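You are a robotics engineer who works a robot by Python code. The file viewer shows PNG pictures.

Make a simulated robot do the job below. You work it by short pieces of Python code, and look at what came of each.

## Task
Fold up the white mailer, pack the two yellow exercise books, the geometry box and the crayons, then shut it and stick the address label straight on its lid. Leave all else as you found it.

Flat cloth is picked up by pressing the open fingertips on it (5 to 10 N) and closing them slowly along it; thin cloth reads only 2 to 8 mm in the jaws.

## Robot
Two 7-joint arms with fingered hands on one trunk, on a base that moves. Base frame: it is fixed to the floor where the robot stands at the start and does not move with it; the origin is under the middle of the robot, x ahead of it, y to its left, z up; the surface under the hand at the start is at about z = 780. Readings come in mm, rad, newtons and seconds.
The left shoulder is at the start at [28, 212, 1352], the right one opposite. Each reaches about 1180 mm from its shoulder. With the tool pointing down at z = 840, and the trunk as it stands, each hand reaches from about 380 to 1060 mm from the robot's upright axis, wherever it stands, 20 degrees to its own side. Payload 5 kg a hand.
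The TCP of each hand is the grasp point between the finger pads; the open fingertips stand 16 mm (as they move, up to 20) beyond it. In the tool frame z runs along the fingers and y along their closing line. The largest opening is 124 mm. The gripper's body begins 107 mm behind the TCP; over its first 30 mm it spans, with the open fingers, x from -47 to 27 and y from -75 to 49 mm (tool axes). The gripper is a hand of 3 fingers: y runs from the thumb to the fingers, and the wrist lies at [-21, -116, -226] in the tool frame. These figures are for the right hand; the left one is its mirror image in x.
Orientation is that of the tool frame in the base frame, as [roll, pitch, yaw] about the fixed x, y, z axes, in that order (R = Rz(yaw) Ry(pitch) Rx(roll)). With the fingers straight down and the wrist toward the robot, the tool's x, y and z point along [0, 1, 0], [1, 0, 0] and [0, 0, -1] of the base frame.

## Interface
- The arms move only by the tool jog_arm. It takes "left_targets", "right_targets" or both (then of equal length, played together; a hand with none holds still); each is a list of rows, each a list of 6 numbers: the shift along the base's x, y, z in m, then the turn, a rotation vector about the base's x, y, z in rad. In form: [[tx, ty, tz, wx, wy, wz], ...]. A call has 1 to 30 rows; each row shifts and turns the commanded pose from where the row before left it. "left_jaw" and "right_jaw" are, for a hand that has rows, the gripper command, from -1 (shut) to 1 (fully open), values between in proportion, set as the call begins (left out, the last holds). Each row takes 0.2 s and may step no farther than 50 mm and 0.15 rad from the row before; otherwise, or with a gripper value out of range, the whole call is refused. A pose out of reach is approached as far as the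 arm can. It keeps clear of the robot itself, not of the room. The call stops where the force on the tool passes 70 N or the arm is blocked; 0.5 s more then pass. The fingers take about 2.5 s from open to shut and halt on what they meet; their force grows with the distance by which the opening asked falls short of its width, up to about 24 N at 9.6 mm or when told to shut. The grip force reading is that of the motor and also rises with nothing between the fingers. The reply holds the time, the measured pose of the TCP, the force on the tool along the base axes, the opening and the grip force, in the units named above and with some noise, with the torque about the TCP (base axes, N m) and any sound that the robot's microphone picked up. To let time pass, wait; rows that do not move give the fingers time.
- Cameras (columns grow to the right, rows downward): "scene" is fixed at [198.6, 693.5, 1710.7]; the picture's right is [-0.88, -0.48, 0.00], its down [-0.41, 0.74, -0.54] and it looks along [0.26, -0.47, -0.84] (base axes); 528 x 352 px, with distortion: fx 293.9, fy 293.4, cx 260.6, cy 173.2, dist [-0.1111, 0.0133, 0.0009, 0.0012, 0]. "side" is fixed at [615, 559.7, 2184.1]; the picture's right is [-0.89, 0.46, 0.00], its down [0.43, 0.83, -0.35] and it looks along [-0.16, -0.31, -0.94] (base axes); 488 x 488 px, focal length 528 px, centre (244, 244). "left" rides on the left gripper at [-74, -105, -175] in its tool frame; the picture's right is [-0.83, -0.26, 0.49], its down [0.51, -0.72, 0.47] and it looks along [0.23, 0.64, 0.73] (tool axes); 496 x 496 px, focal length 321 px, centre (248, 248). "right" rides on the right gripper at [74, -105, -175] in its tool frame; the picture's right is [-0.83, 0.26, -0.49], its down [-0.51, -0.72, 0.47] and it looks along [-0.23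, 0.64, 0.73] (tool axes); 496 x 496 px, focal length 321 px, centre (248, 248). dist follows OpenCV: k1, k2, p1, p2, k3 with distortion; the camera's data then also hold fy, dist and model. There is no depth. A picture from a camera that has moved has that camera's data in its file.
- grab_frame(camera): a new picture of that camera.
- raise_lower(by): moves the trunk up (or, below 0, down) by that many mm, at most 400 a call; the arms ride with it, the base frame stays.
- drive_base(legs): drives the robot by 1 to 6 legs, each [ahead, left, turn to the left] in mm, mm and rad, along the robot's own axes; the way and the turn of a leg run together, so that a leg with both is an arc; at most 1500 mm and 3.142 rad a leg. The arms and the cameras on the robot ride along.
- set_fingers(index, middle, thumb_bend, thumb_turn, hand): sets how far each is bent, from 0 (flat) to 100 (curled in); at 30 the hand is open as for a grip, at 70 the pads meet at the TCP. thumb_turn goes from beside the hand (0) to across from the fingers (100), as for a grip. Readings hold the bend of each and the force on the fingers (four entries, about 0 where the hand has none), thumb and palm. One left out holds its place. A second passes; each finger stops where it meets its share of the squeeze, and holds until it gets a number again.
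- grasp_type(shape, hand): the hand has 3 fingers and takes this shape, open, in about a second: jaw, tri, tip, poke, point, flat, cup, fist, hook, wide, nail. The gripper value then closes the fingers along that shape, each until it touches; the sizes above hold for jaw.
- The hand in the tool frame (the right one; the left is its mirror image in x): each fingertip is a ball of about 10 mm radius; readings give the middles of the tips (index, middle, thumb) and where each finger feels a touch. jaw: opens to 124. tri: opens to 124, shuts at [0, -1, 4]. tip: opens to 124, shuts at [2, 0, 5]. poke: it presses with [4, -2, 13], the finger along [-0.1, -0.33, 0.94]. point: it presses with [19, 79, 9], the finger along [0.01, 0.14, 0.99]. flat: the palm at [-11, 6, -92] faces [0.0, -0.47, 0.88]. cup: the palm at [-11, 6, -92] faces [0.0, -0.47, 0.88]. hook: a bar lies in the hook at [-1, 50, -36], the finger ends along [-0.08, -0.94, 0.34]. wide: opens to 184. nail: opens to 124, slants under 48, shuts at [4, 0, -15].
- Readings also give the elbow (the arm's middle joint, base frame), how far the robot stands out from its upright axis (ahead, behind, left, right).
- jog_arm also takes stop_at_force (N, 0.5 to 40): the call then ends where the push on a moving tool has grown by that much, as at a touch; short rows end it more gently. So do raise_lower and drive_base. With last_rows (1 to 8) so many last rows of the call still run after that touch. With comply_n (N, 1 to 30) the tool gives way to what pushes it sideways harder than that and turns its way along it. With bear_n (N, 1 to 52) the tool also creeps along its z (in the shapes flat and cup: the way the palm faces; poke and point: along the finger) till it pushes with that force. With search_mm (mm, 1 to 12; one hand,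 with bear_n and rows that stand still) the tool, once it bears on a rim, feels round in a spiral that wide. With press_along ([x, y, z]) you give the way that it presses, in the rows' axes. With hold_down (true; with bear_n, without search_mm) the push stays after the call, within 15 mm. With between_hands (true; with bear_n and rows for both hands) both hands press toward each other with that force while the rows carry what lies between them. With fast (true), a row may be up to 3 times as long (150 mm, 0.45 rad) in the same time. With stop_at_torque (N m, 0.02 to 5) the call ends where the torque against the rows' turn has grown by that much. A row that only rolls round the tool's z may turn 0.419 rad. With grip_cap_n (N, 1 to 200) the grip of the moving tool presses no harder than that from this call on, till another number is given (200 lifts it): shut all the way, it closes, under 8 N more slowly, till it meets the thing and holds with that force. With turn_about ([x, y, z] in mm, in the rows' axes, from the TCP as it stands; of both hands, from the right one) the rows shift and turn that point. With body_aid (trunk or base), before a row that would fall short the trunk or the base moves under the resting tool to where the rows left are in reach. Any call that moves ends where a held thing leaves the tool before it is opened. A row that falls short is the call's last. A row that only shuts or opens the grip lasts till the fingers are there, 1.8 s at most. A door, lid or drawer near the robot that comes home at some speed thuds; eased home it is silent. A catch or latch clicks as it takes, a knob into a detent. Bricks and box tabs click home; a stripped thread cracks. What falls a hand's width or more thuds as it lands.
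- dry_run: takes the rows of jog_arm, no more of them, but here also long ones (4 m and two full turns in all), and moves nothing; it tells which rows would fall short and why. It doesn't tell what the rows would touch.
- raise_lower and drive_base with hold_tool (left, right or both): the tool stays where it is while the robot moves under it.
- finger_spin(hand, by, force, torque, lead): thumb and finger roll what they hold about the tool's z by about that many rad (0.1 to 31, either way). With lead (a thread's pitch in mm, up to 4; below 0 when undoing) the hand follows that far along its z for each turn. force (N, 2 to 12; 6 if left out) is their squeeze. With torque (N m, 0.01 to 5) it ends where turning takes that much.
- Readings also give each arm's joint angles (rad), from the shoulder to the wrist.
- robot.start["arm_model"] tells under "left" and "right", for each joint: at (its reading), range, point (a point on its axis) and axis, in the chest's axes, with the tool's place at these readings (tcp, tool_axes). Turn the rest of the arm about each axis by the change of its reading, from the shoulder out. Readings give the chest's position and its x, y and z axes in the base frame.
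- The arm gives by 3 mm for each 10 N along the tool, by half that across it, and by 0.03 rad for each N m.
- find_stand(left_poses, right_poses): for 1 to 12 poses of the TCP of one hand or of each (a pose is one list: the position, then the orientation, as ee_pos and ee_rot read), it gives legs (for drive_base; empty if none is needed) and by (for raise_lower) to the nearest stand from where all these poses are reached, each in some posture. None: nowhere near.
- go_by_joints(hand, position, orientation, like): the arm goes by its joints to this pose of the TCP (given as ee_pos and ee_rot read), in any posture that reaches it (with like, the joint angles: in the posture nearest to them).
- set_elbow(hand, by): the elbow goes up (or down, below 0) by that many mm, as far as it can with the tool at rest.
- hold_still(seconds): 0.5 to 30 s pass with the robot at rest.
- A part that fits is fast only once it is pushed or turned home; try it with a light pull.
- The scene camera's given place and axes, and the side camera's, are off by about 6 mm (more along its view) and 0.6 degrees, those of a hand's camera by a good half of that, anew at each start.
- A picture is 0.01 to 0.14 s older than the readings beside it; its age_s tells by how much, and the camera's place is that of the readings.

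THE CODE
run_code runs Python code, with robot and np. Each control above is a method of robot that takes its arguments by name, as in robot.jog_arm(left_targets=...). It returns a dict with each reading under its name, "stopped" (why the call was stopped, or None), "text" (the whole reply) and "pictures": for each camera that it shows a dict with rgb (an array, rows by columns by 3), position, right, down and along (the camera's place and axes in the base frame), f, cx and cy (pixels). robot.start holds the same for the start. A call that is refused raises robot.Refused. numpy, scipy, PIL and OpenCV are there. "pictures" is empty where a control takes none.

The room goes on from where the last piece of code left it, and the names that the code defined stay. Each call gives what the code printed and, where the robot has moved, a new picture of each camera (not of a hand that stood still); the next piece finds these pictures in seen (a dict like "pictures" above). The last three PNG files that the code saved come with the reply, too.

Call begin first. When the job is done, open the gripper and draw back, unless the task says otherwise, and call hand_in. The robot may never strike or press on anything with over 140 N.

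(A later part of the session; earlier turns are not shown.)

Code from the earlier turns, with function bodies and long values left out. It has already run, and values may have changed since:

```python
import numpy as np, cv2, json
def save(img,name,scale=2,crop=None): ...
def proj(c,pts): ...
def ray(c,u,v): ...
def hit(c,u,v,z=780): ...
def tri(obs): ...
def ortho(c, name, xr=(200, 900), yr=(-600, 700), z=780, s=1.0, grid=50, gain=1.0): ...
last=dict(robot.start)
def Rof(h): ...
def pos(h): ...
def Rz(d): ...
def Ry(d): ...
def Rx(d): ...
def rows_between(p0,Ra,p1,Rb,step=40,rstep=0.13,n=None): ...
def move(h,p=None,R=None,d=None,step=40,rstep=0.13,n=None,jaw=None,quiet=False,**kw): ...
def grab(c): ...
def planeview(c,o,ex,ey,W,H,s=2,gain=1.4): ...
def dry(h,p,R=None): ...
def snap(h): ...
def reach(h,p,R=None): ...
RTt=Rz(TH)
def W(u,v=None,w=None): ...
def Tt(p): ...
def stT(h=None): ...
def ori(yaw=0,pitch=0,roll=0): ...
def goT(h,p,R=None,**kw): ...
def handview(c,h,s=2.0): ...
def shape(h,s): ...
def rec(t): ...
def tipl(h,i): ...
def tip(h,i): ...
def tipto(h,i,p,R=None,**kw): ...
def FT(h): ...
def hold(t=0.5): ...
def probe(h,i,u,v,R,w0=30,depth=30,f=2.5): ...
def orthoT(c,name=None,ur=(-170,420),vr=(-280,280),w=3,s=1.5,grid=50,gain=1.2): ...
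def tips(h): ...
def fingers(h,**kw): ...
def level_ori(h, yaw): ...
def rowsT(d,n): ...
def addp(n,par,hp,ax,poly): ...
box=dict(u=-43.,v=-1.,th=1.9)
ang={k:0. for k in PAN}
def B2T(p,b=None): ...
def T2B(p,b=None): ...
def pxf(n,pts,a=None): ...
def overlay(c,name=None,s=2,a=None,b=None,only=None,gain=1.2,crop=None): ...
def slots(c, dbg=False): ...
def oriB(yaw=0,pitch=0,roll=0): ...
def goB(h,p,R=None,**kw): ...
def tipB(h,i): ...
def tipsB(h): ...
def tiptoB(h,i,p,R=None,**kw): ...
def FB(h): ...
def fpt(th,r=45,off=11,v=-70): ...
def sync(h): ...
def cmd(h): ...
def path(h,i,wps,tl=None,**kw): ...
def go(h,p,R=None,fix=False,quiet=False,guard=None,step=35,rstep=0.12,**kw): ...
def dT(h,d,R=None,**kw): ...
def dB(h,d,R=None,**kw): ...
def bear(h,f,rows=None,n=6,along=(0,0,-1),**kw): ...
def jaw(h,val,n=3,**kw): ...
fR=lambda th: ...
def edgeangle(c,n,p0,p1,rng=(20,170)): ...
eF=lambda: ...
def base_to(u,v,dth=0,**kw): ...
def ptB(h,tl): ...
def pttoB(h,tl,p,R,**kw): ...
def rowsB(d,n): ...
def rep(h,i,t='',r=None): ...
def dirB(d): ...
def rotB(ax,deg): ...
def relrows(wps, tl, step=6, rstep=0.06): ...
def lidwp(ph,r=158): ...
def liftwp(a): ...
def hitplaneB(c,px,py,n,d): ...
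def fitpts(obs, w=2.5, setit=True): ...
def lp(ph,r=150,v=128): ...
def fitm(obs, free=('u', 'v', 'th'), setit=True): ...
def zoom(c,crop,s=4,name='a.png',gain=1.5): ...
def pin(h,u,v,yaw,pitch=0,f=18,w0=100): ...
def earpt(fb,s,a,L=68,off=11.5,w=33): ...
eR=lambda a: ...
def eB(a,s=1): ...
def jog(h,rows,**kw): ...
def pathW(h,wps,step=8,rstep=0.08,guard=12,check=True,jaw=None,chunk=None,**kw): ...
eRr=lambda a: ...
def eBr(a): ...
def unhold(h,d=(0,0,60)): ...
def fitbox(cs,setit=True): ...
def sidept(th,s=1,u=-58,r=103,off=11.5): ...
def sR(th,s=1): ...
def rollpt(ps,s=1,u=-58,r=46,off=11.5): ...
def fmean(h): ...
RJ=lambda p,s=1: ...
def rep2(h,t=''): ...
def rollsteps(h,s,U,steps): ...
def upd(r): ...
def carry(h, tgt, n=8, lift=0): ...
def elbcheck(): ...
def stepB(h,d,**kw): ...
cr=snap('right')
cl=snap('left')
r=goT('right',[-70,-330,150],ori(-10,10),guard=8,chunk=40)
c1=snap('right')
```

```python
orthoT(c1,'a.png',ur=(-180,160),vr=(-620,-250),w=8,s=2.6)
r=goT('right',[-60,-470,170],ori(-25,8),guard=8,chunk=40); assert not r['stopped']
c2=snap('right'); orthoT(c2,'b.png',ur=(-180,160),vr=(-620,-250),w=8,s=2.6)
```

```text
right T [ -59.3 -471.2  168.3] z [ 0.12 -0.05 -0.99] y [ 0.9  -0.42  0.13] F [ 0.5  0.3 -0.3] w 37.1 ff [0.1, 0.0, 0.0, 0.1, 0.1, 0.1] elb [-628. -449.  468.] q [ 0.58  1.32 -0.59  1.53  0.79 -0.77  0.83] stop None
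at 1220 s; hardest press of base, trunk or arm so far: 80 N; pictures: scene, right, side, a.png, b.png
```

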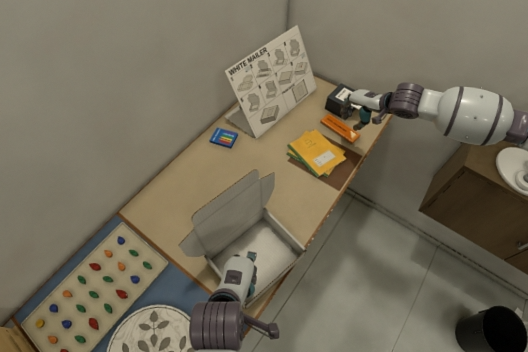

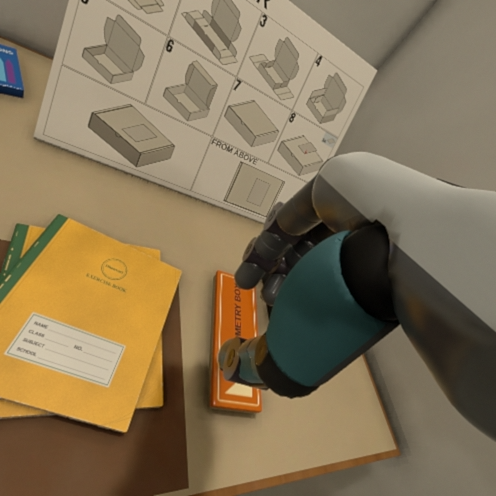

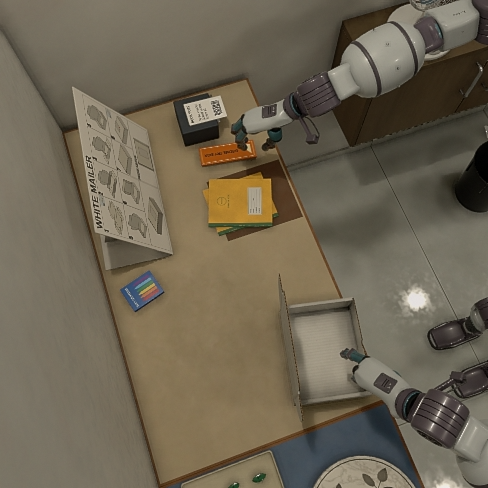

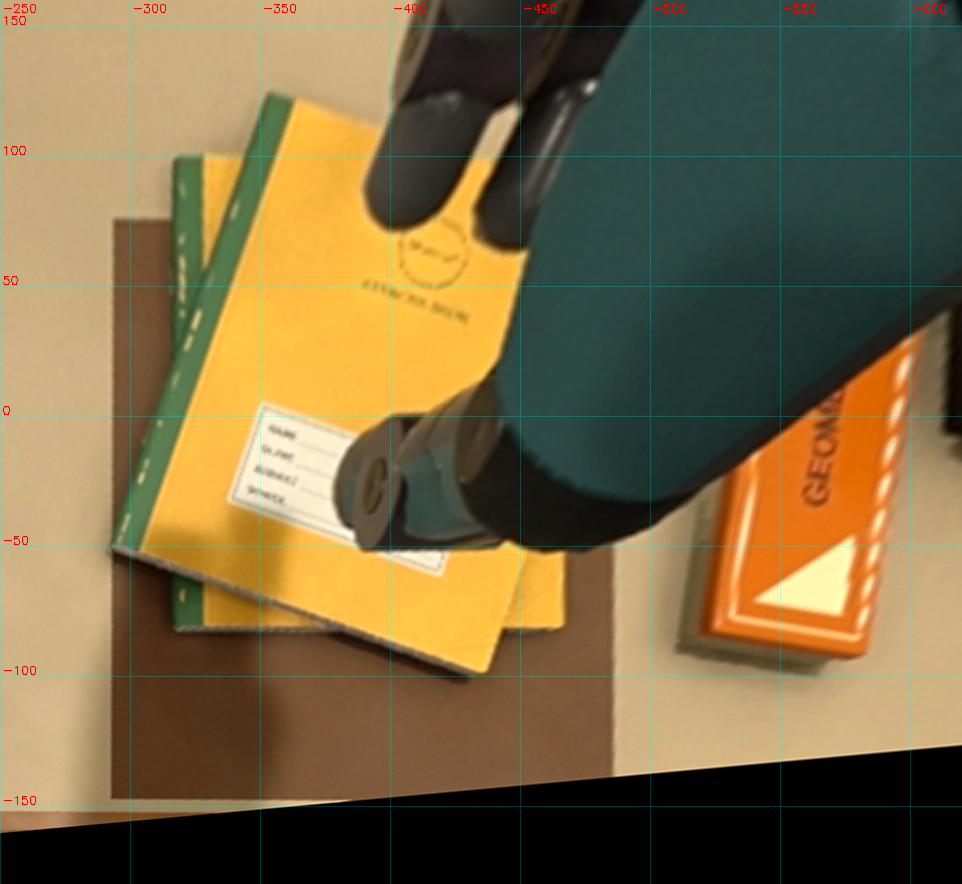

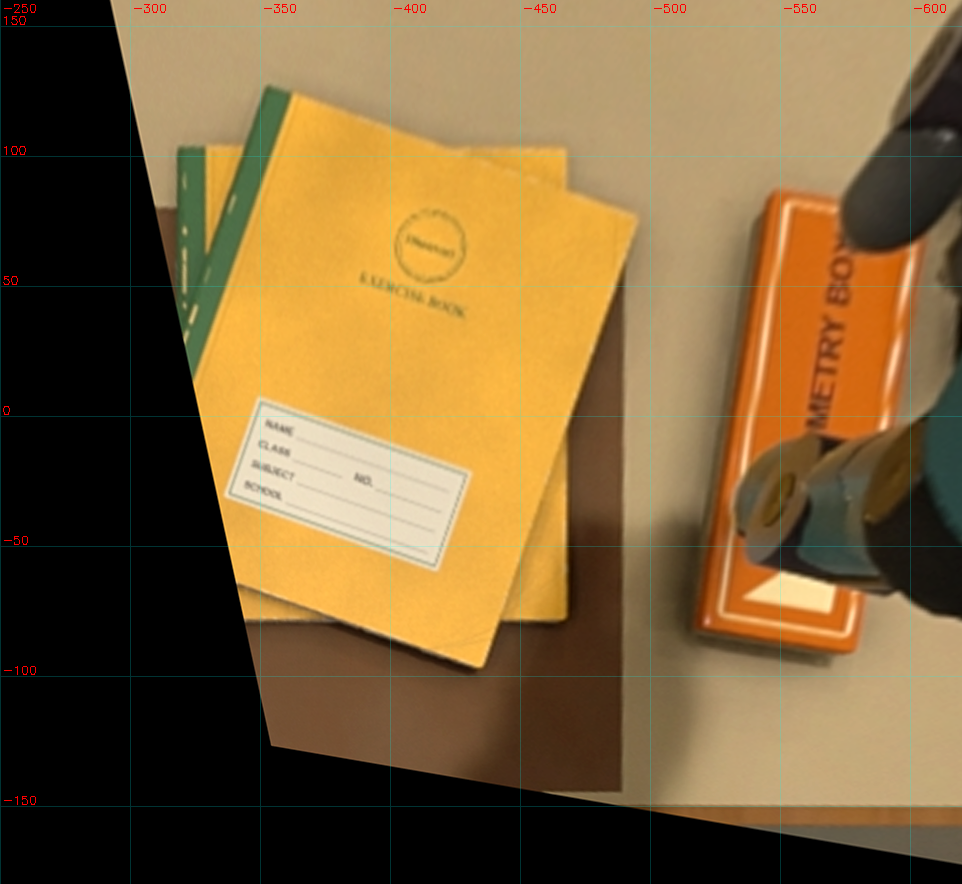

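```python
sync('left')
r=goB('left',[-110,50,150],oriB(0,0),guard=8); assert not r['stopped']
shape('left','jaw'); hold(2.0); sync('left'); jaw('left',-0.3,n=8); hold(0.5); sync('left')
r=goB('left',[-95,45,100],oriB(0,0),guard=8); assert not r['stopped']
cl=snap('left'); overlay(cl,'a.png',2,only=['F','B','oR','iR','oL','iL','base','lid'])
print(tipsB('left'))
```

```text
left T [-143.9  158.4  152.5] z [-0. -0. -1.] y [ 0.98 -0.22 -0.  ] F [-0.7 -0.1 -0.1] w 118.8 ff [0.0, 0.0, 0.1, 0.0, 0.1, 0.0] elb [-462.  558.  206.] q [ 0.76  0.31 -0.89  1.98  0.22 -1.58  0.75] stop None
left T [-132.4  152.5   99.7] z [-0. -0. -1.] y [ 0.98 -0.22 -0.  ] F [ 0.4 -0.2  0.6] w 42.9 ff [0.1, 0.0, 0.0, 0.1, 0.1, 0.0] elb [-472.  551.  194.] q [ 0.72  0.3  -0.92  1.88  0.19 -1.47  0.76] stop None
[[ -65.2   39.1   95.3]
 [ -63.8   62.8   95.3]
 [-129.    46.7   96.2]]
at 1234 s; hardest press of base, trunk or arm so far: 80 N; pictures: scene, left, side, a.png
```

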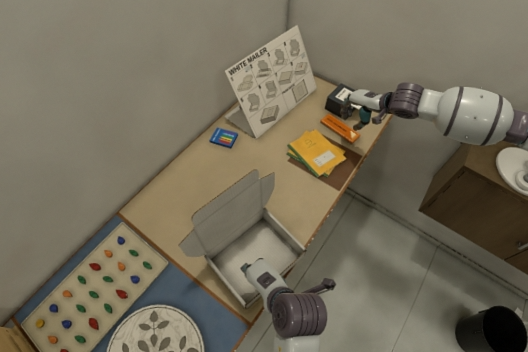

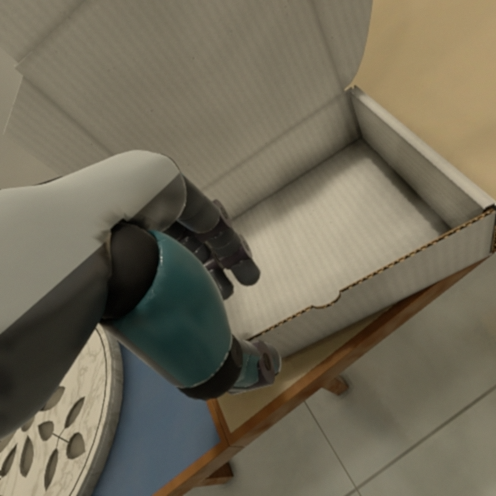

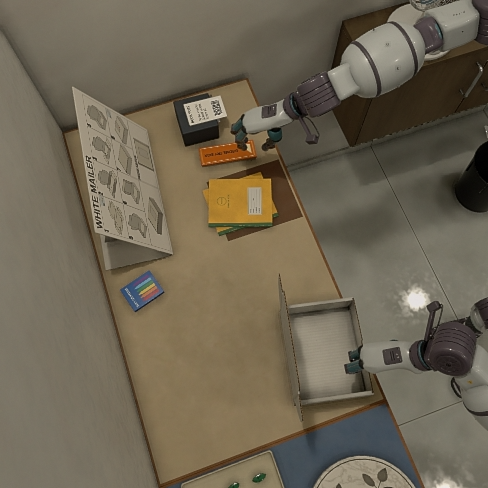

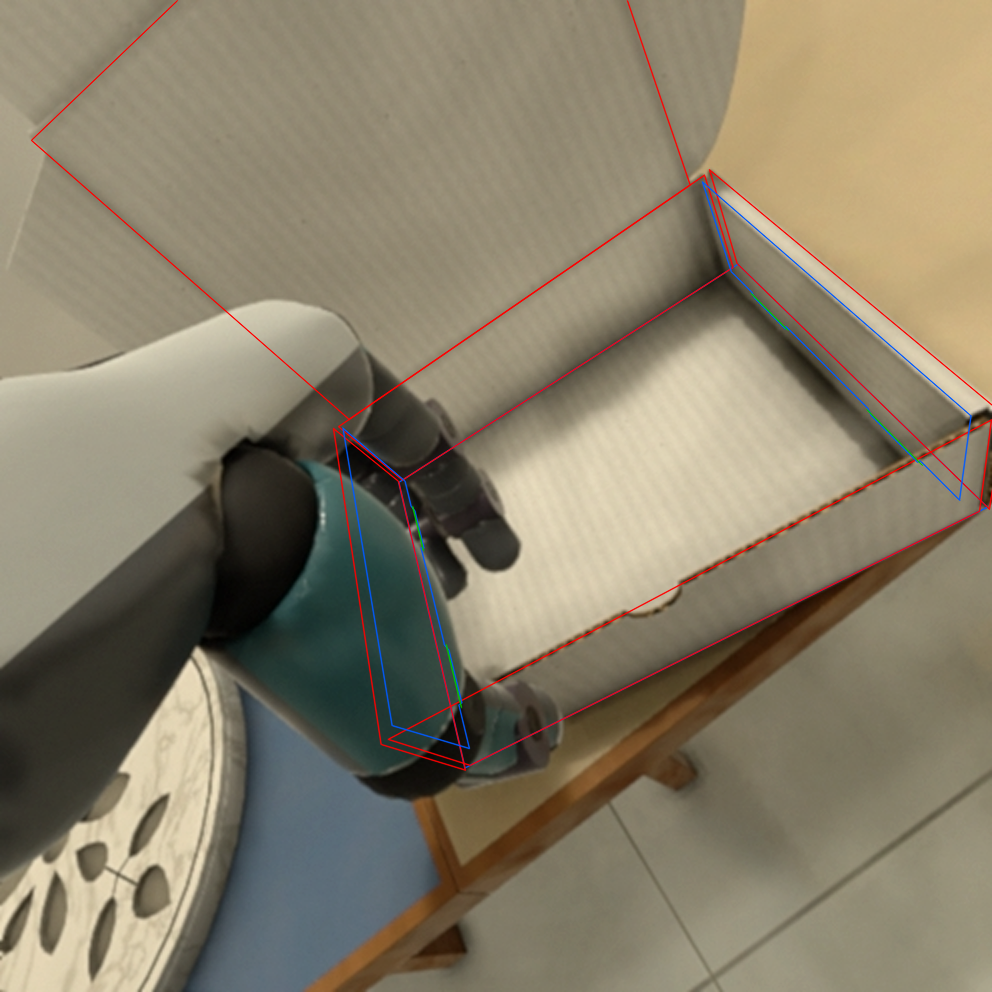

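```python
r=goB('left',[-95,45,34],oriB(0,0),guard=6); assert not r['stopped']
jaw('left',-1,n=8); hold(0.5); rep2('left'); 
r=carry('left',dict(u=12,v=70,th=-25),lift=1); print(r['stopped'])
jaw('left',-0.4,n=6); hold(0.5); sync('left')
r=dB('left',[0,0,80],guard=6); assert not r['stopped']
cl=snap('left'); overlay(cl,'a.png',2,only=['F','B','oR','iR','oL','iL','base','lid'])
```

```text
left T [-130.9  151.1   35.3] z [-0. -0. -1.] y [ 0.98 -0.22 -0.  ] F [-0.8  0.2 -0.2] w 42.9 ff [0.0, 0.1, 0.0, 0.0, 0.1, 0.0] elb [-491.  551.  182.] q [ 0.68  0.3  -0.95  1.79  0.14 -1.35  0.77] stop None
 fing [-86.2  50.5  31.4] thumb [-103.6   46.2   32.3] F [-0.7 -0.4 -0.1] w 0.0 ff [14.8, 6.3, 0.0, 0.0, 21.0, 0.0] | other F [-0.3 -0.1 -0.5]
left T [-56.4 151.   35.3] z [-0.01  0.   -1.  ] y [ 0.91 -0.42 -0.  ] F [-1.2 -0.2  2.6] w 0.0 ff [16.1, 6.6, 0.0, 0.0, 23.2, 0.0] elb [-440.  550.  218.] q [ 0.81  0.3  -0.96  1.59  0.38 -1.16  0.51] stop None
None
left T [-56.8 151.3 113.4] z [-0.01  0.   -1.  ] y [ 0.91 -0.42 -0.  ] F [ 1.  -0.3 -0.3] w 36.7 ff [0.0, 0.1, 0.0, 0.0, 0.1, 0.1] elb [-418.  557.  239.] q [ 0.87  0.31 -0.92  1.7   0.42 -1.3   0.52] stop None
at 1253 s; hardest press of base, trunk or arm so far: 80 N; pictures: scene, left, side, a.png
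```

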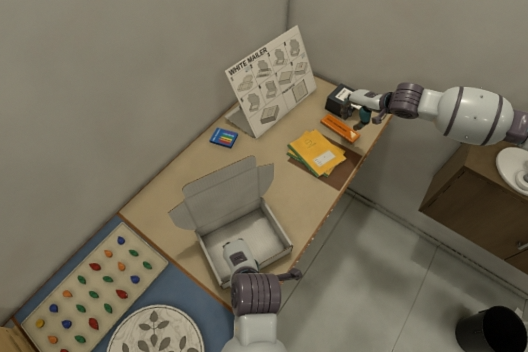

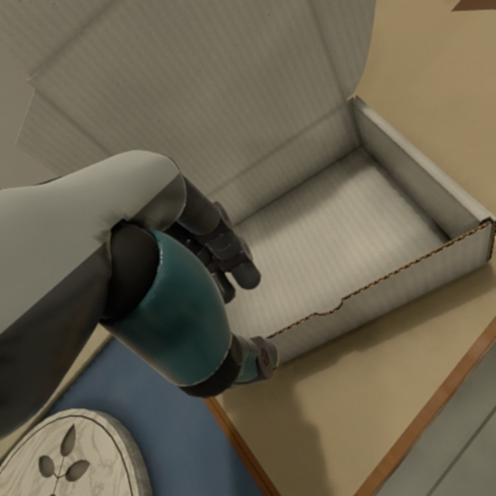

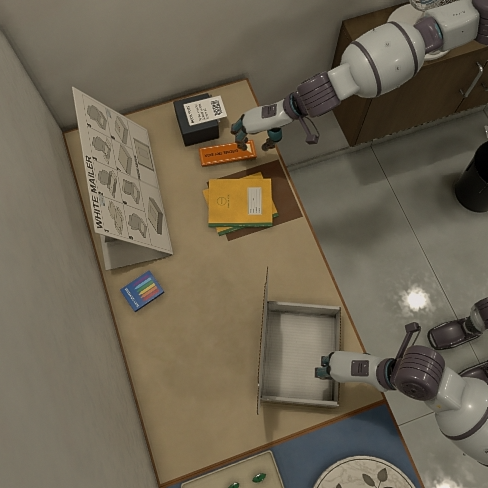

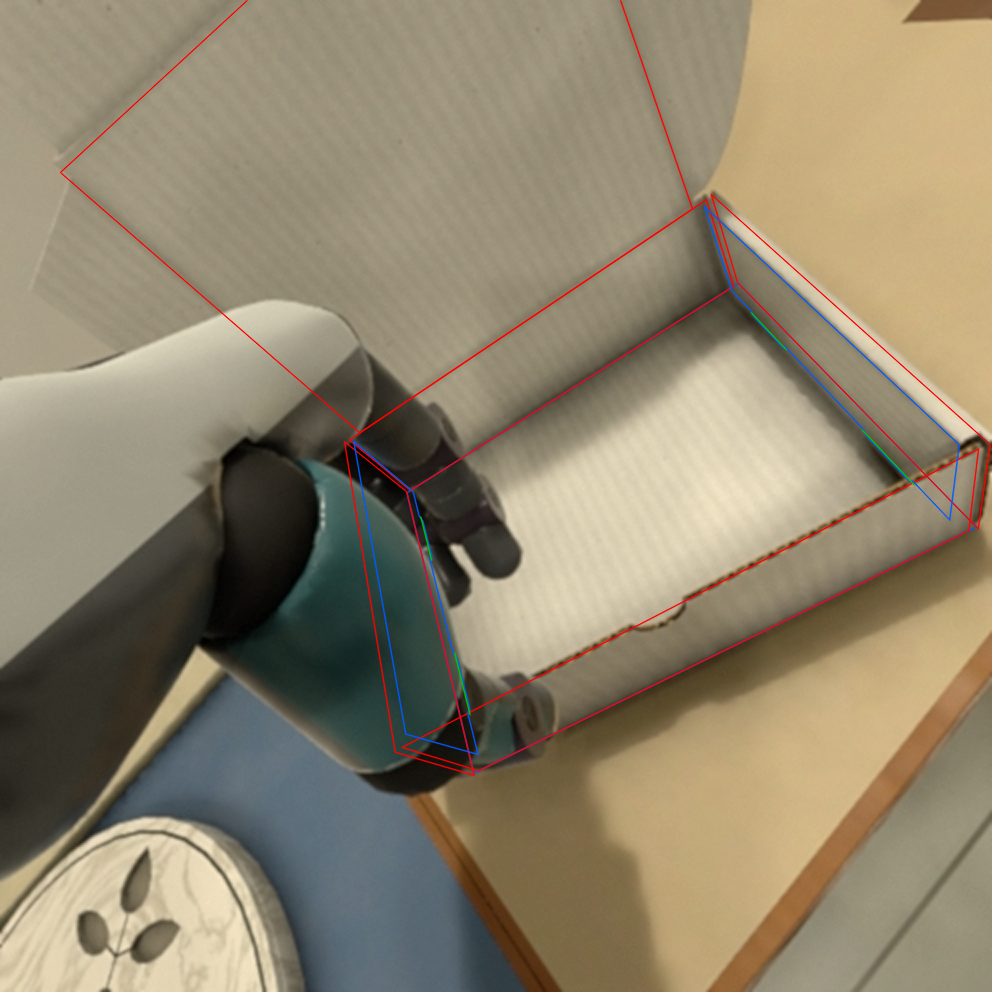

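```python
box.update(v=68.5)
sync('left'); r=dB('left',[-60,70,40],guard=6)
sync('right'); jaw('right',70/62-1,n=6); hold(0.5); sync('right')
r=goT('right',[28,-399,70],ori(-19,0),guard=8,chunk=40); assert not r['stopped']
r=goT('right',[28,-399,30],ori(-19,0),guard=4,fix=True); assert not r['stopped']
r=bear('right',5,n=8); stT('right'); print(tips('right').round(1), last['right_touch'] if 'right_touch' in last else None)
```

```text
left T [-81.3 240.5 154. ] z [-0.01  0.   -1.  ] y [ 0.91 -0.42 -0.  ] F [ 0.4  0.2 -0.1] w 36.7 ff [0.0, 0.1, 0.0, 0.0, 0.1, 0.0] elb [-447.  632.  253.] q [ 0.84  0.48 -0.84  1.88  0.53 -1.35  0.49] stop None
right T [  28.  -398.5   69.4] z [-0. -0. -1.] y [ 0.95 -0.33 -0.  ] F [-0.1 -0.1 -0.5] w 67.7 ff [0.0, 0.0, 0.1, 0.1, 0.0, 0.0] elb [-524. -374.  373.] q [ 0.82  0.98 -0.7   1.21  0.82 -0.85  0.52] stop None
right T [  29.2 -399.6   29. ] z [-0. -0. -1.] y [ 0.95 -0.33 -0.  ] F [-0.2 -0.  -0.2] w 67.7 ff [0.0, 0.0, 0.0, 0.0, 0.0, 0.0] elb [-518. -359.  354.] q [ 0.8   0.94 -0.7   1.14  0.81 -0.79  0.5 ] stop None
right T [  29.4 -400.4   27.8] z [ 0. -0. -1.] y [ 0.95 -0.33  0.  ] F [-1.1 -0.6  4.7] w 69.2 ff [0.0, 4.6, 0.0, 0.0, 0.7, 0.0] elb [-518. -359.  353.] q [ 0.8   0.94 -0.7   1.13  0.8  -0.78  0.5 ] stop None
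[[  74.8 -407.7   22.3]
 [  66.8 -428.8   22.8]
 [ -14.4 -384.7   23.4]] [None, [-12.5, 43.4, 15.4], [5.6, -52.2, 16.0]]
at 1275 s; hardest press of base, trunk or arm so far: 80 N; pictures: scene, right, left, side
```

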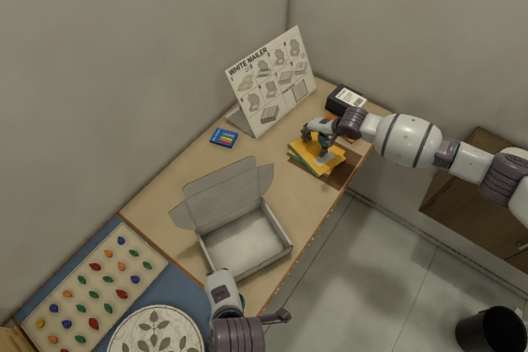

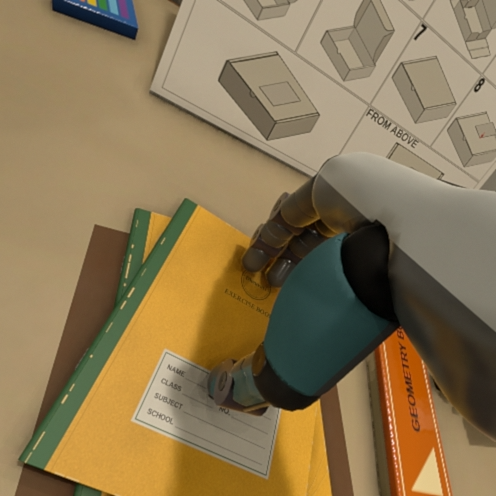

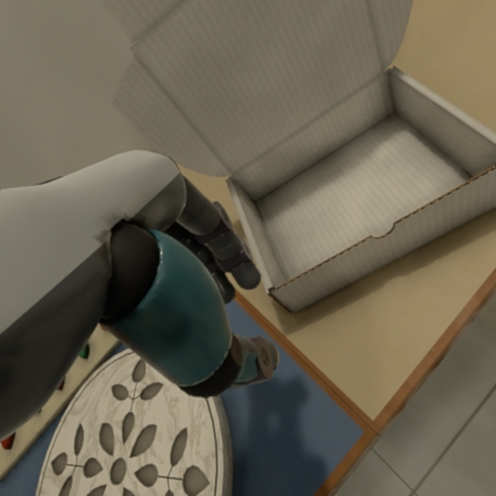

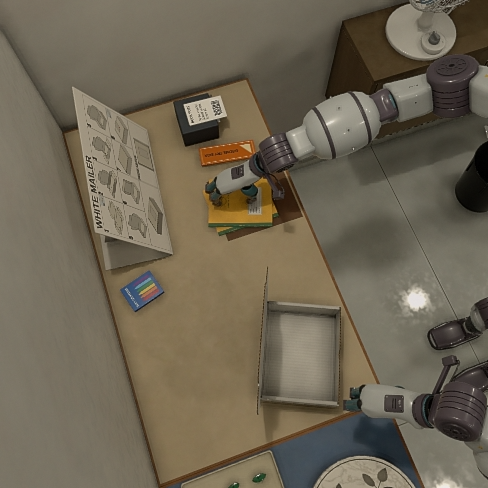

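```python
def rowsTR(d,rv,n): return [list(RTt@np.asarray(d,float)/n/1000)+list(RTt@np.radians(rv)/n)]*n
ca=snap('right')
r=bear('right',6,rows=rowsTR([-30,3,0],[0,0.5,8],10)+[[0]*6]*2); stT('right')
cb=snap('right')
orthoT(ca,'a.png',ur=(-180,160),vr=(-520,-250),w=12,s=2.2); orthoT(cb,'b.png',ur=(-180,160),vr=(-520,-250),w=12,s=2.2)
```

```text
right T [  -0.2 -398.2   26.5] z [-0.  0. -1.] y [ 0.98 -0.2  -0.  ] F [ 0.1 -1.2  5.3] w 69.3 ff [5.3, 0.2, 0.1, 0.1, 0.3, 0.0] elb [-546. -377.  364.] q [ 0.74  1.   -0.7   1.2   0.94 -0.73  0.34] stop None
at 1278 s; hardest press of base, trunk or arm so far: 80 N; pictures: scene, right, side, a.png, b.png
```

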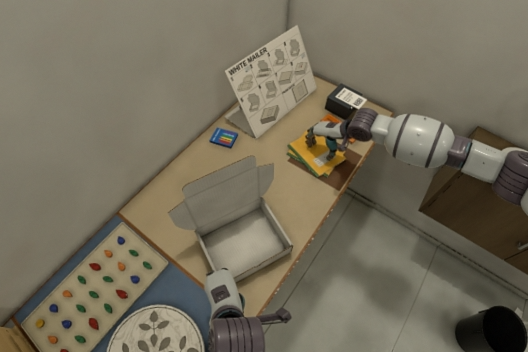

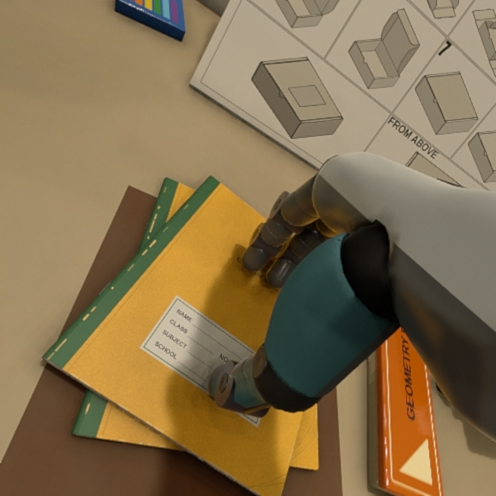

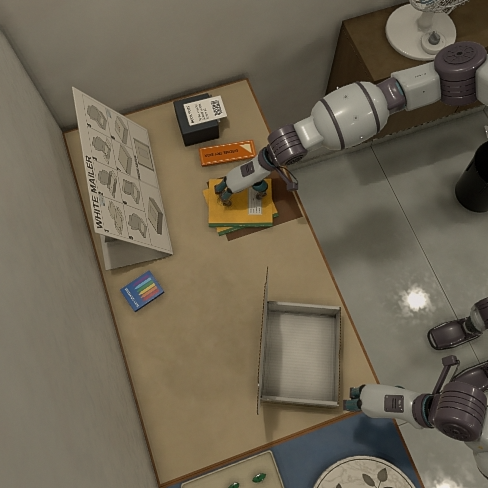

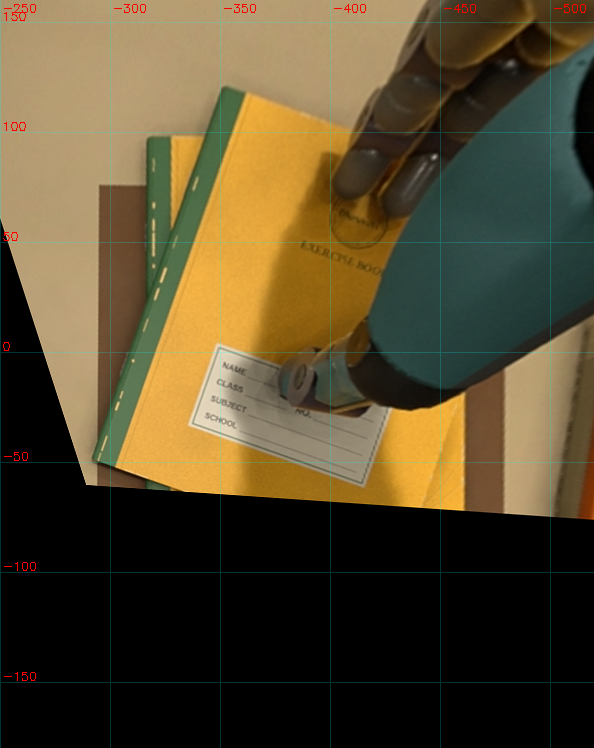

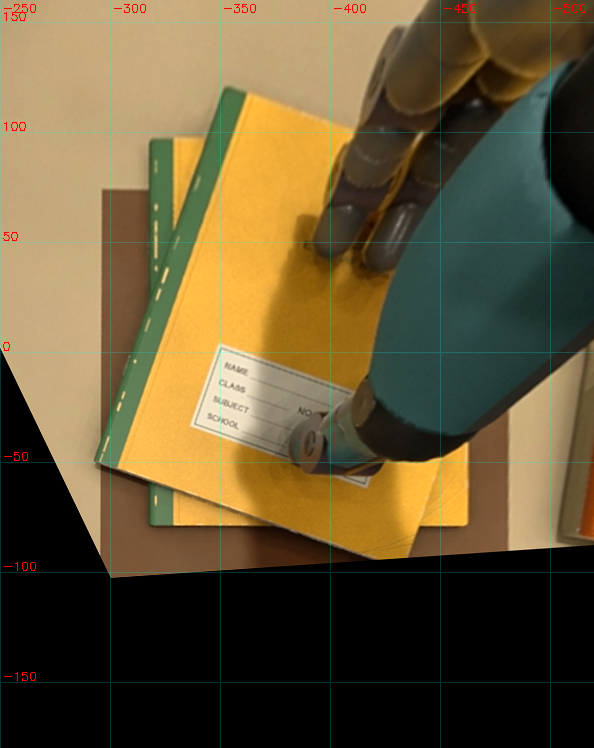

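```python
sync('right'); r=dT('right',[0,0,70],guard=8)
shape('right','flat'); hold(2.2); sync('right')
print(last['right_fingertips'] if 'right_fingertips' in last else [tipl('right',i) for i in range(3)])
for roll in [-10,-8,0,8,10]:
    R=ori(-15,10,roll); print(roll,[(R@tipl('right',i))[2].round(1) for i in range(3)])
```

```text
right T [   0.1 -397.3   92.6] z [-0.  0. -1.] y [ 0.98 -0.2  -0.  ] F [0.6 0.6 0.4] w 70.0 ff [0.0, 0.1, 0.0, 0.0, 0.0, 0.1] elb [-555. -402.  392.] q [ 0.77  1.07 -0.67  1.31  0.96 -0.83  0.37] stop None
[[15.3, 119.3, -29.9], [-15.4, 131.2, -24.8], [51.1, 69.5, -58.1]]
-10 [np.float64(47.1), np.float64(49.5), np.float64(59.7)]
-8 [np.float64(47.8), np.float64(49.1), np.float64(61.7)]
0 [np.float64(50.2), np.float64(47.2), np.float64(69.3)]
8 [np.float64(52.0), np.float64(44.9), np.float64(75.7)]
10 [np.float64(52.3), np.float64(44.2), np.float64(77.2)]
at 1285 s; hardest press of base, trunk or arm so far: 80 N; pictures: scene, right, side
```

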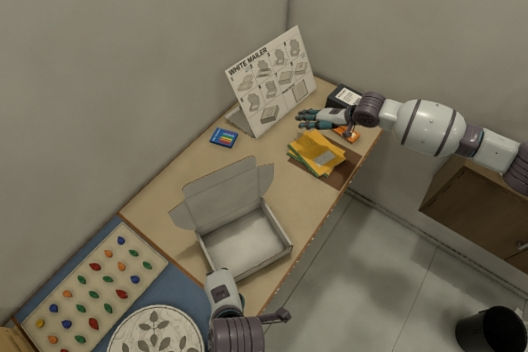

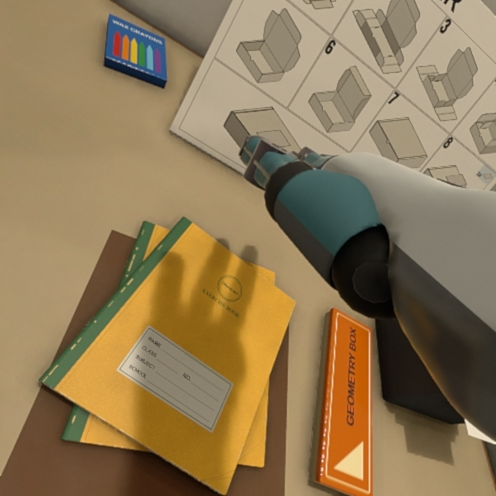

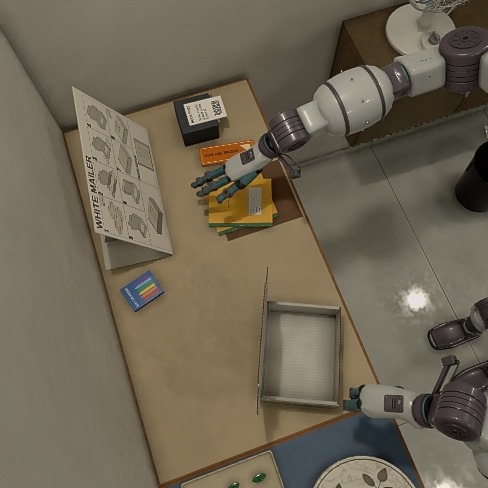

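```python
def ptto(h,tl,p,R,**kw): return go(h,W(p)-R@tl,R,**kw)
Rf=ori(-15,10,-5); tl=fmean('right')
r=ptto('right',tl,[20,-393,70],Rf,guard=8,chunk=40); assert not r['stopped']
r=ptto('right',tl,[20,-393,28],Rf,guard=4); assert not r['stopped']
r=bear('right',6,n=8); stT('right'); print(tips('right').round(1), last['right_touch'])
ca=snap('right')
r=bear('right',6,rows=rowsTR([-30,0,0],[0,0,0],10)+[[0]*6]*2); stT('right')
cb=snap('right')
orthoT(ca,'a.png',ur=(-200,160),vr=(-520,-250),w=12,s=2.2); orthoT(cb,'b.png',ur=(-200,160),vr=(-520,-250),w=12,s=2.2)
```

```text
right T [ -96.3 -364.2   22.9] z [ 0.14 -0.13 -0.98] y [ 0.95 -0.25  0.17] F [-0.6 -0.7 -0.6] w 0.0 ff [0.1, 0.0, 0.0, 0.1, 0.0, 0.0] elb [-644. -422.  383.] q [ 0.36  1.16 -0.57  1.63  0.35 -0.7   1.  ] stop None
right T [ -98.  -364.2  -19.3] z [ 0.14 -0.13 -0.98] y [ 0.95 -0.25  0.17] F [ 0.4 -0.3 -0.9] w 0.0 ff [0.1, 0.0, 0.0, 0.1, 0.0, 0.1] elb [-644. -404.  354.] q [ 0.36  1.1  -0.59  1.55  0.29 -0.65  1.01] stop None
right T [ -96.9 -364.   -30.1] z [ 0.15 -0.14 -0.98] y [ 0.95 -0.25  0.18] F [-0.7  0.7  4.6] w 0.0 ff [1.4, 3.0, 0.0, 0.1, 0.1, 0.0] elb [-645. -400.  347.] q [ 0.35  1.07 -0.58  1.53  0.25 -0.63  1.03] stop None
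[[  15.  -374.4   20.8]
 [  20.9 -407.6   19.9]
 [ -26.1 -324.4   35. ]] [[17.5, 117.3, -22.9], [-15.3, 131.0, -17.3], None]
right T [-125.8 -364.1  -30.6] z [ 0.16 -0.14 -0.98] y [ 0.95 -0.24  0.19] F [ 2.3 -0.   5.8] w 119.1 ff [1.1, 5.0, 0.0, 0.0, 0.1, 0.0] elb [-667. -412.  357.] q [ 0.25  1.11 -0.53  1.6   0.19 -0.62  1.1 ] stop None
at 1300 s; hardest press of base, trunk or arm so far: 80 N; pictures: scene, right, side, a.png, b.png
```

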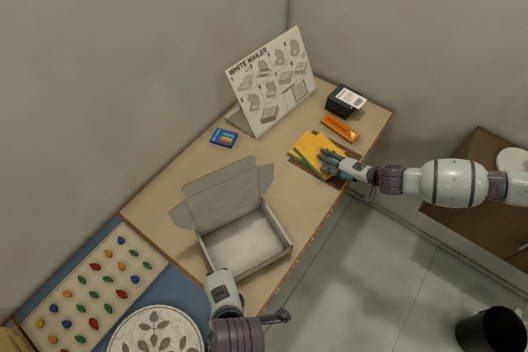

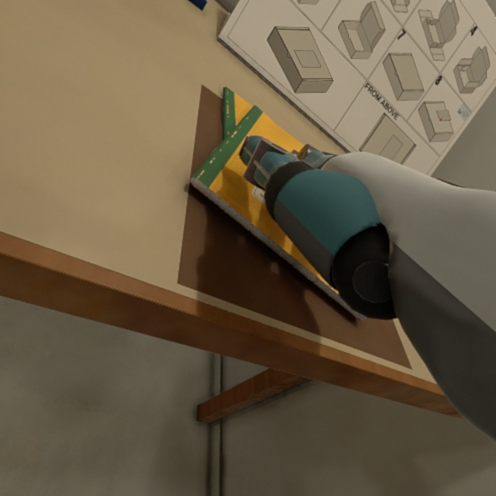

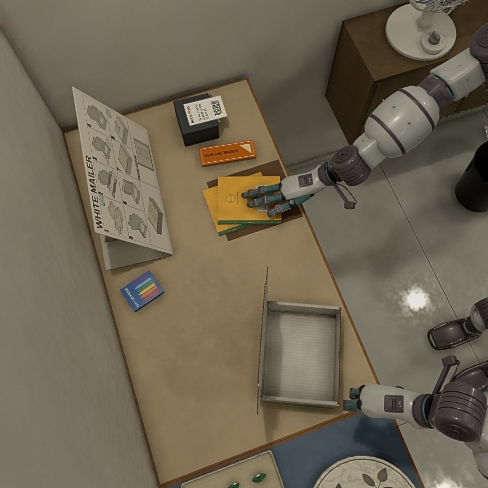

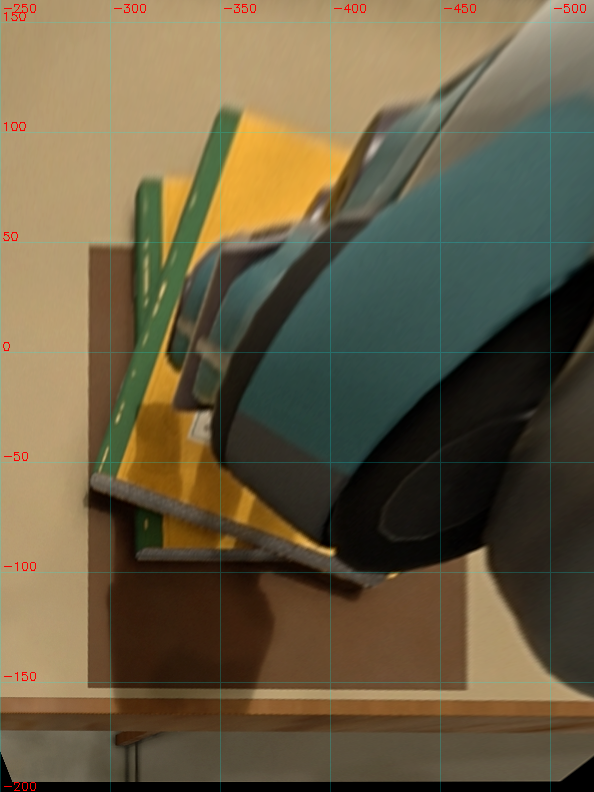

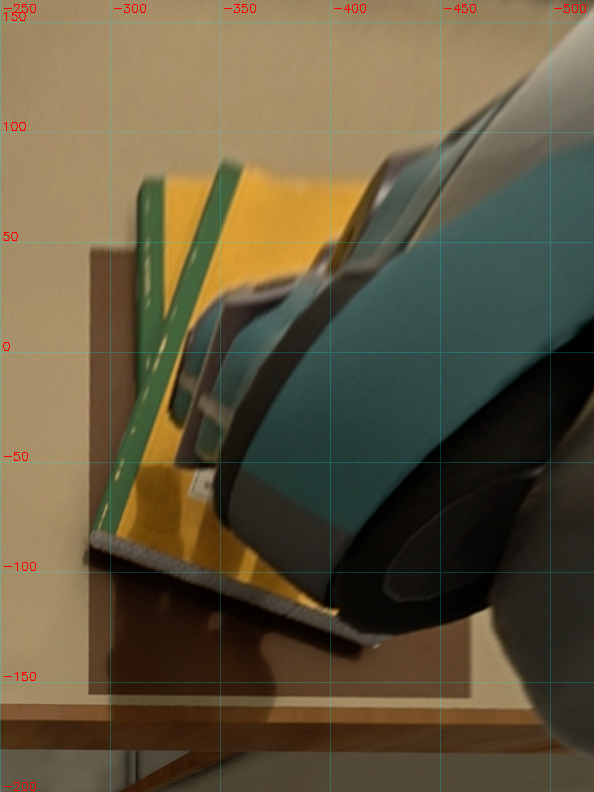

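```python
for k in range(3):
    r=bear('right',5,rows=rowsTR([-34,4,0],[0,0,0],9)+[[0]*6]*1); stT('right'); elbcheck(); assert not r['stopped']
print(tips('right').round(1))
sync('right'); r=dT('right',[0,0,40],guard=8)
r=dT('right',[40,0,100],guard=8)
cb=snap('right'); orthoT(cb,'b.png',ur=(-260,120),vr=(-520,-220),w=8,s=2.2)
```

```text
right T [-159.8 -360.8  -30.5] z [ 0.16 -0.14 -0.98] y [ 0.95 -0.24  0.19] F [ 0.5 -0.   4.8] w 0.0 ff [0.7, 4.6, 0.0, 0.0, 0.1, 0.0] elb [-693. -420.  372.] q [ 0.14  1.15 -0.48  1.67  0.13 -0.63  1.18] stop None
right T [-192.4 -356.6  -32.4] z [ 0.16 -0.13 -0.98] y [ 0.95 -0.25  0.18] F [1.8 0.  4.3] w 118.8 ff [0.8, 3.9, 0.0, 0.1, 0.1, 0.1] elb [-714. -429.  388.] q [ 0.02  1.19 -0.42  1.74  0.07 -0.64  1.27] stop None
right T [-227.6 -353.7  -31.5] z [ 0.15 -0.14 -0.98] y [ 0.95 -0.25  0.18] F [0.1 0.6 5.3] w 118.8 ff [0.2, 4.9, 0.1, 0.1, 0.0, 0.0] elb [-735. -433.  402.] q [-0.11  1.22 -0.36  1.8  -0.   -0.64  1.36] stop None
[[-115.2 -363.    18.2]
 [-111.3 -397.2   17.4]
 [-156.9 -313.9   33.6]]
right T [-229.9 -352.     5.3] z [ 0.14 -0.13 -0.98] y [ 0.95 -0.25  0.17] F [-0.2  0.2  0.8] w 118.8 ff [0.0, 0.0, 0.0, 0.0, 0.1, 0.0] elb [-725. -447.  445.] q [-0.15  1.31 -0.33  1.88  0.07 -0.69  1.38] stop None
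right T [-190.8 -353.1  104.1] z [ 0.14 -0.13 -0.98] y [ 0.95 -0.25  0.17] F [-0.5 -0.8 -0.9] w 118.8 ff [0.0, 0.0, 0.1, 0.0, 0.0, 0.0] elb [-694. -466.  520.] q [-0.1   1.47 -0.28  1.96  0.29 -0.74  1.34] stop None
at 1315 s; hardest press of base, trunk or arm so far: 80 N; pictures: scene, right, side, b.png
```

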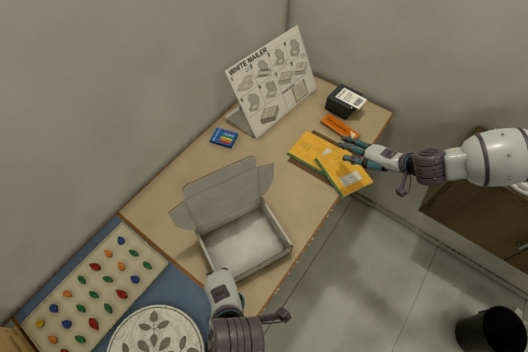

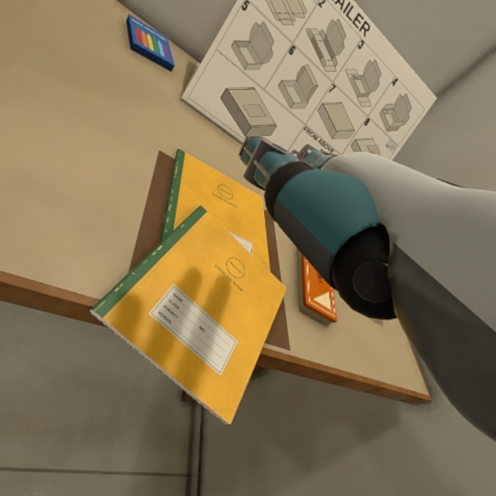

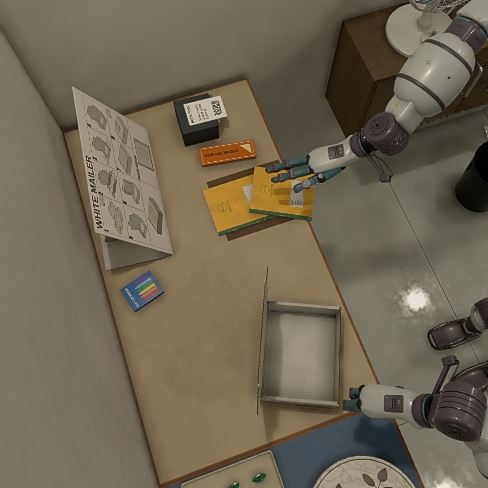

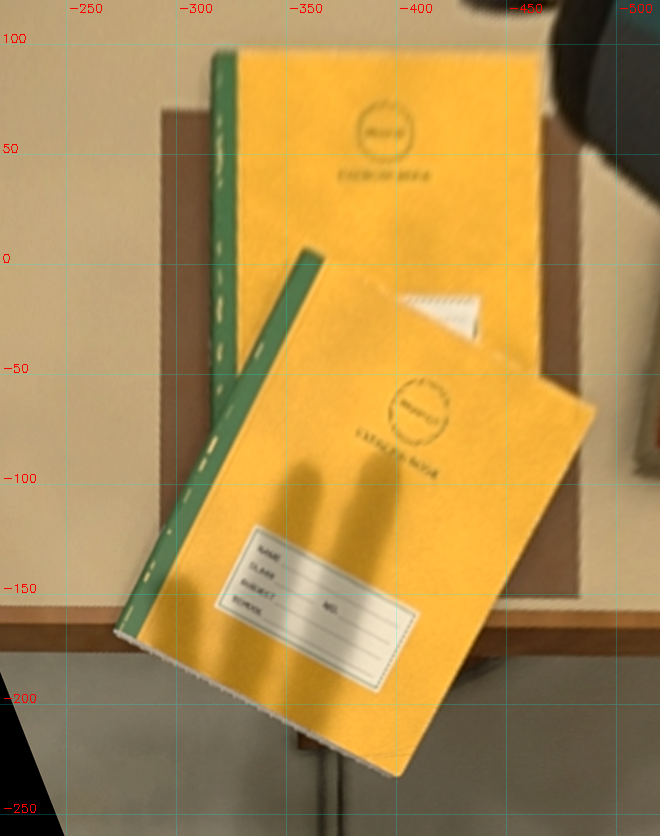

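```python
tl=fmean('right')
r=ptto('right',tl,[-100,-343,60],Rf,guard=8,chunk=40); assert not r['stopped']
r=ptto('right',tl,[-100,-343,26],Rf,guard=3); assert not r['stopped']
r=bear('right',4,n=7); print(tips('right').round(1),last['right_finger forces'])
r=bear('right',4,rows=rowsTR([-18,0,0],[0,0,4],6)+[[0]*6]*2); stT('right'); print(tips('right').round(1))
sync('right'); r=dT('right',[0,0,40],guard=8)
r=dT('right',[60,0,80],guard=8,chunk=40)
cb=snap('right'); orthoT(cb,'b.png',ur=(-260,120),vr=(-520,-220),w=8,s=2.2); zoom(cb,(60,150,330,470),3,'a.png',1.1)
```

```text
right T [-215.6 -314.     9. ] z [ 0.13 -0.13 -0.98] y [ 0.95 -0.26  0.16] F [0.3 1.6 0.2] w 118.8 ff [0.0, 0.0, 0.1, 0.0, 0.0, 0.1] elb [-721. -440.  415.] q [-0.06  1.25 -0.37  1.91  0.1  -0.77  1.31] stop None
right T [-216.2 -313.7  -23.4] z [ 0.13 -0.13 -0.98] y [ 0.95 -0.25  0.16] F [ 0.   0.  -0.1] w 118.8 ff [0.0, 0.0, 0.1, 0.1, 0.0, 0.1] elb [-728. -428.  387.] q [-0.04  1.18 -0.4   1.85  0.06 -0.74  1.28] stop None
[[-102.5 -324.6   17.7]
 [ -98.3 -357.8   16.9]
 [-144.3 -274.8   33.9]] [0.6, 2.0, 0.1, 0.0, 0.1, 0.0]
right T [-232.9 -314.5  -30.7] z [ 0.15 -0.12 -0.98] y [ 0.97 -0.2   0.17] F [ 1.7 -0.8  4.2] w 0.0 ff [0.2, 3.7, 0.1, 0.0, 0.0, 0.0] elb [-737. -432.  396.] q [-0.11  1.2  -0.37  1.85  0.   -0.67  1.31] stop None
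[[-118.8 -317.8   18.7]
 [-113.8 -352.2   16. ]
 [-163.7 -271.4   33.8]]
right T [-235.3 -313.     6.7] z [ 0.14 -0.11 -0.98] y [ 0.97 -0.2   0.16] F [ 0.8  0.3 -0.9] w 0.0 ff [0.0, 0.0, 0.0, 0.1, 0.0, 0.0] elb [-728. -447.  436.] q [-0.14  1.28 -0.33  1.93  0.07 -0.7   1.33] stop None
right T [-174.6 -313.4   85.2] z [ 0.14 -0.12 -0.98] y [ 0.97 -0.2   0.16] F [ 1.1 -0.2  0.3] w 0.0 ff [0.0, 0.0, 0.0, 0.0, 0.0, 0.1] elb [-697. -455.  458.] q [ 0.05  1.33 -0.36  1.95  0.31 -0.77  1.16] stop None
at 1335 s; hardest press of base, trunk or arm so far: 80 N; pictures: scene, right, side, b.png, a.png
```

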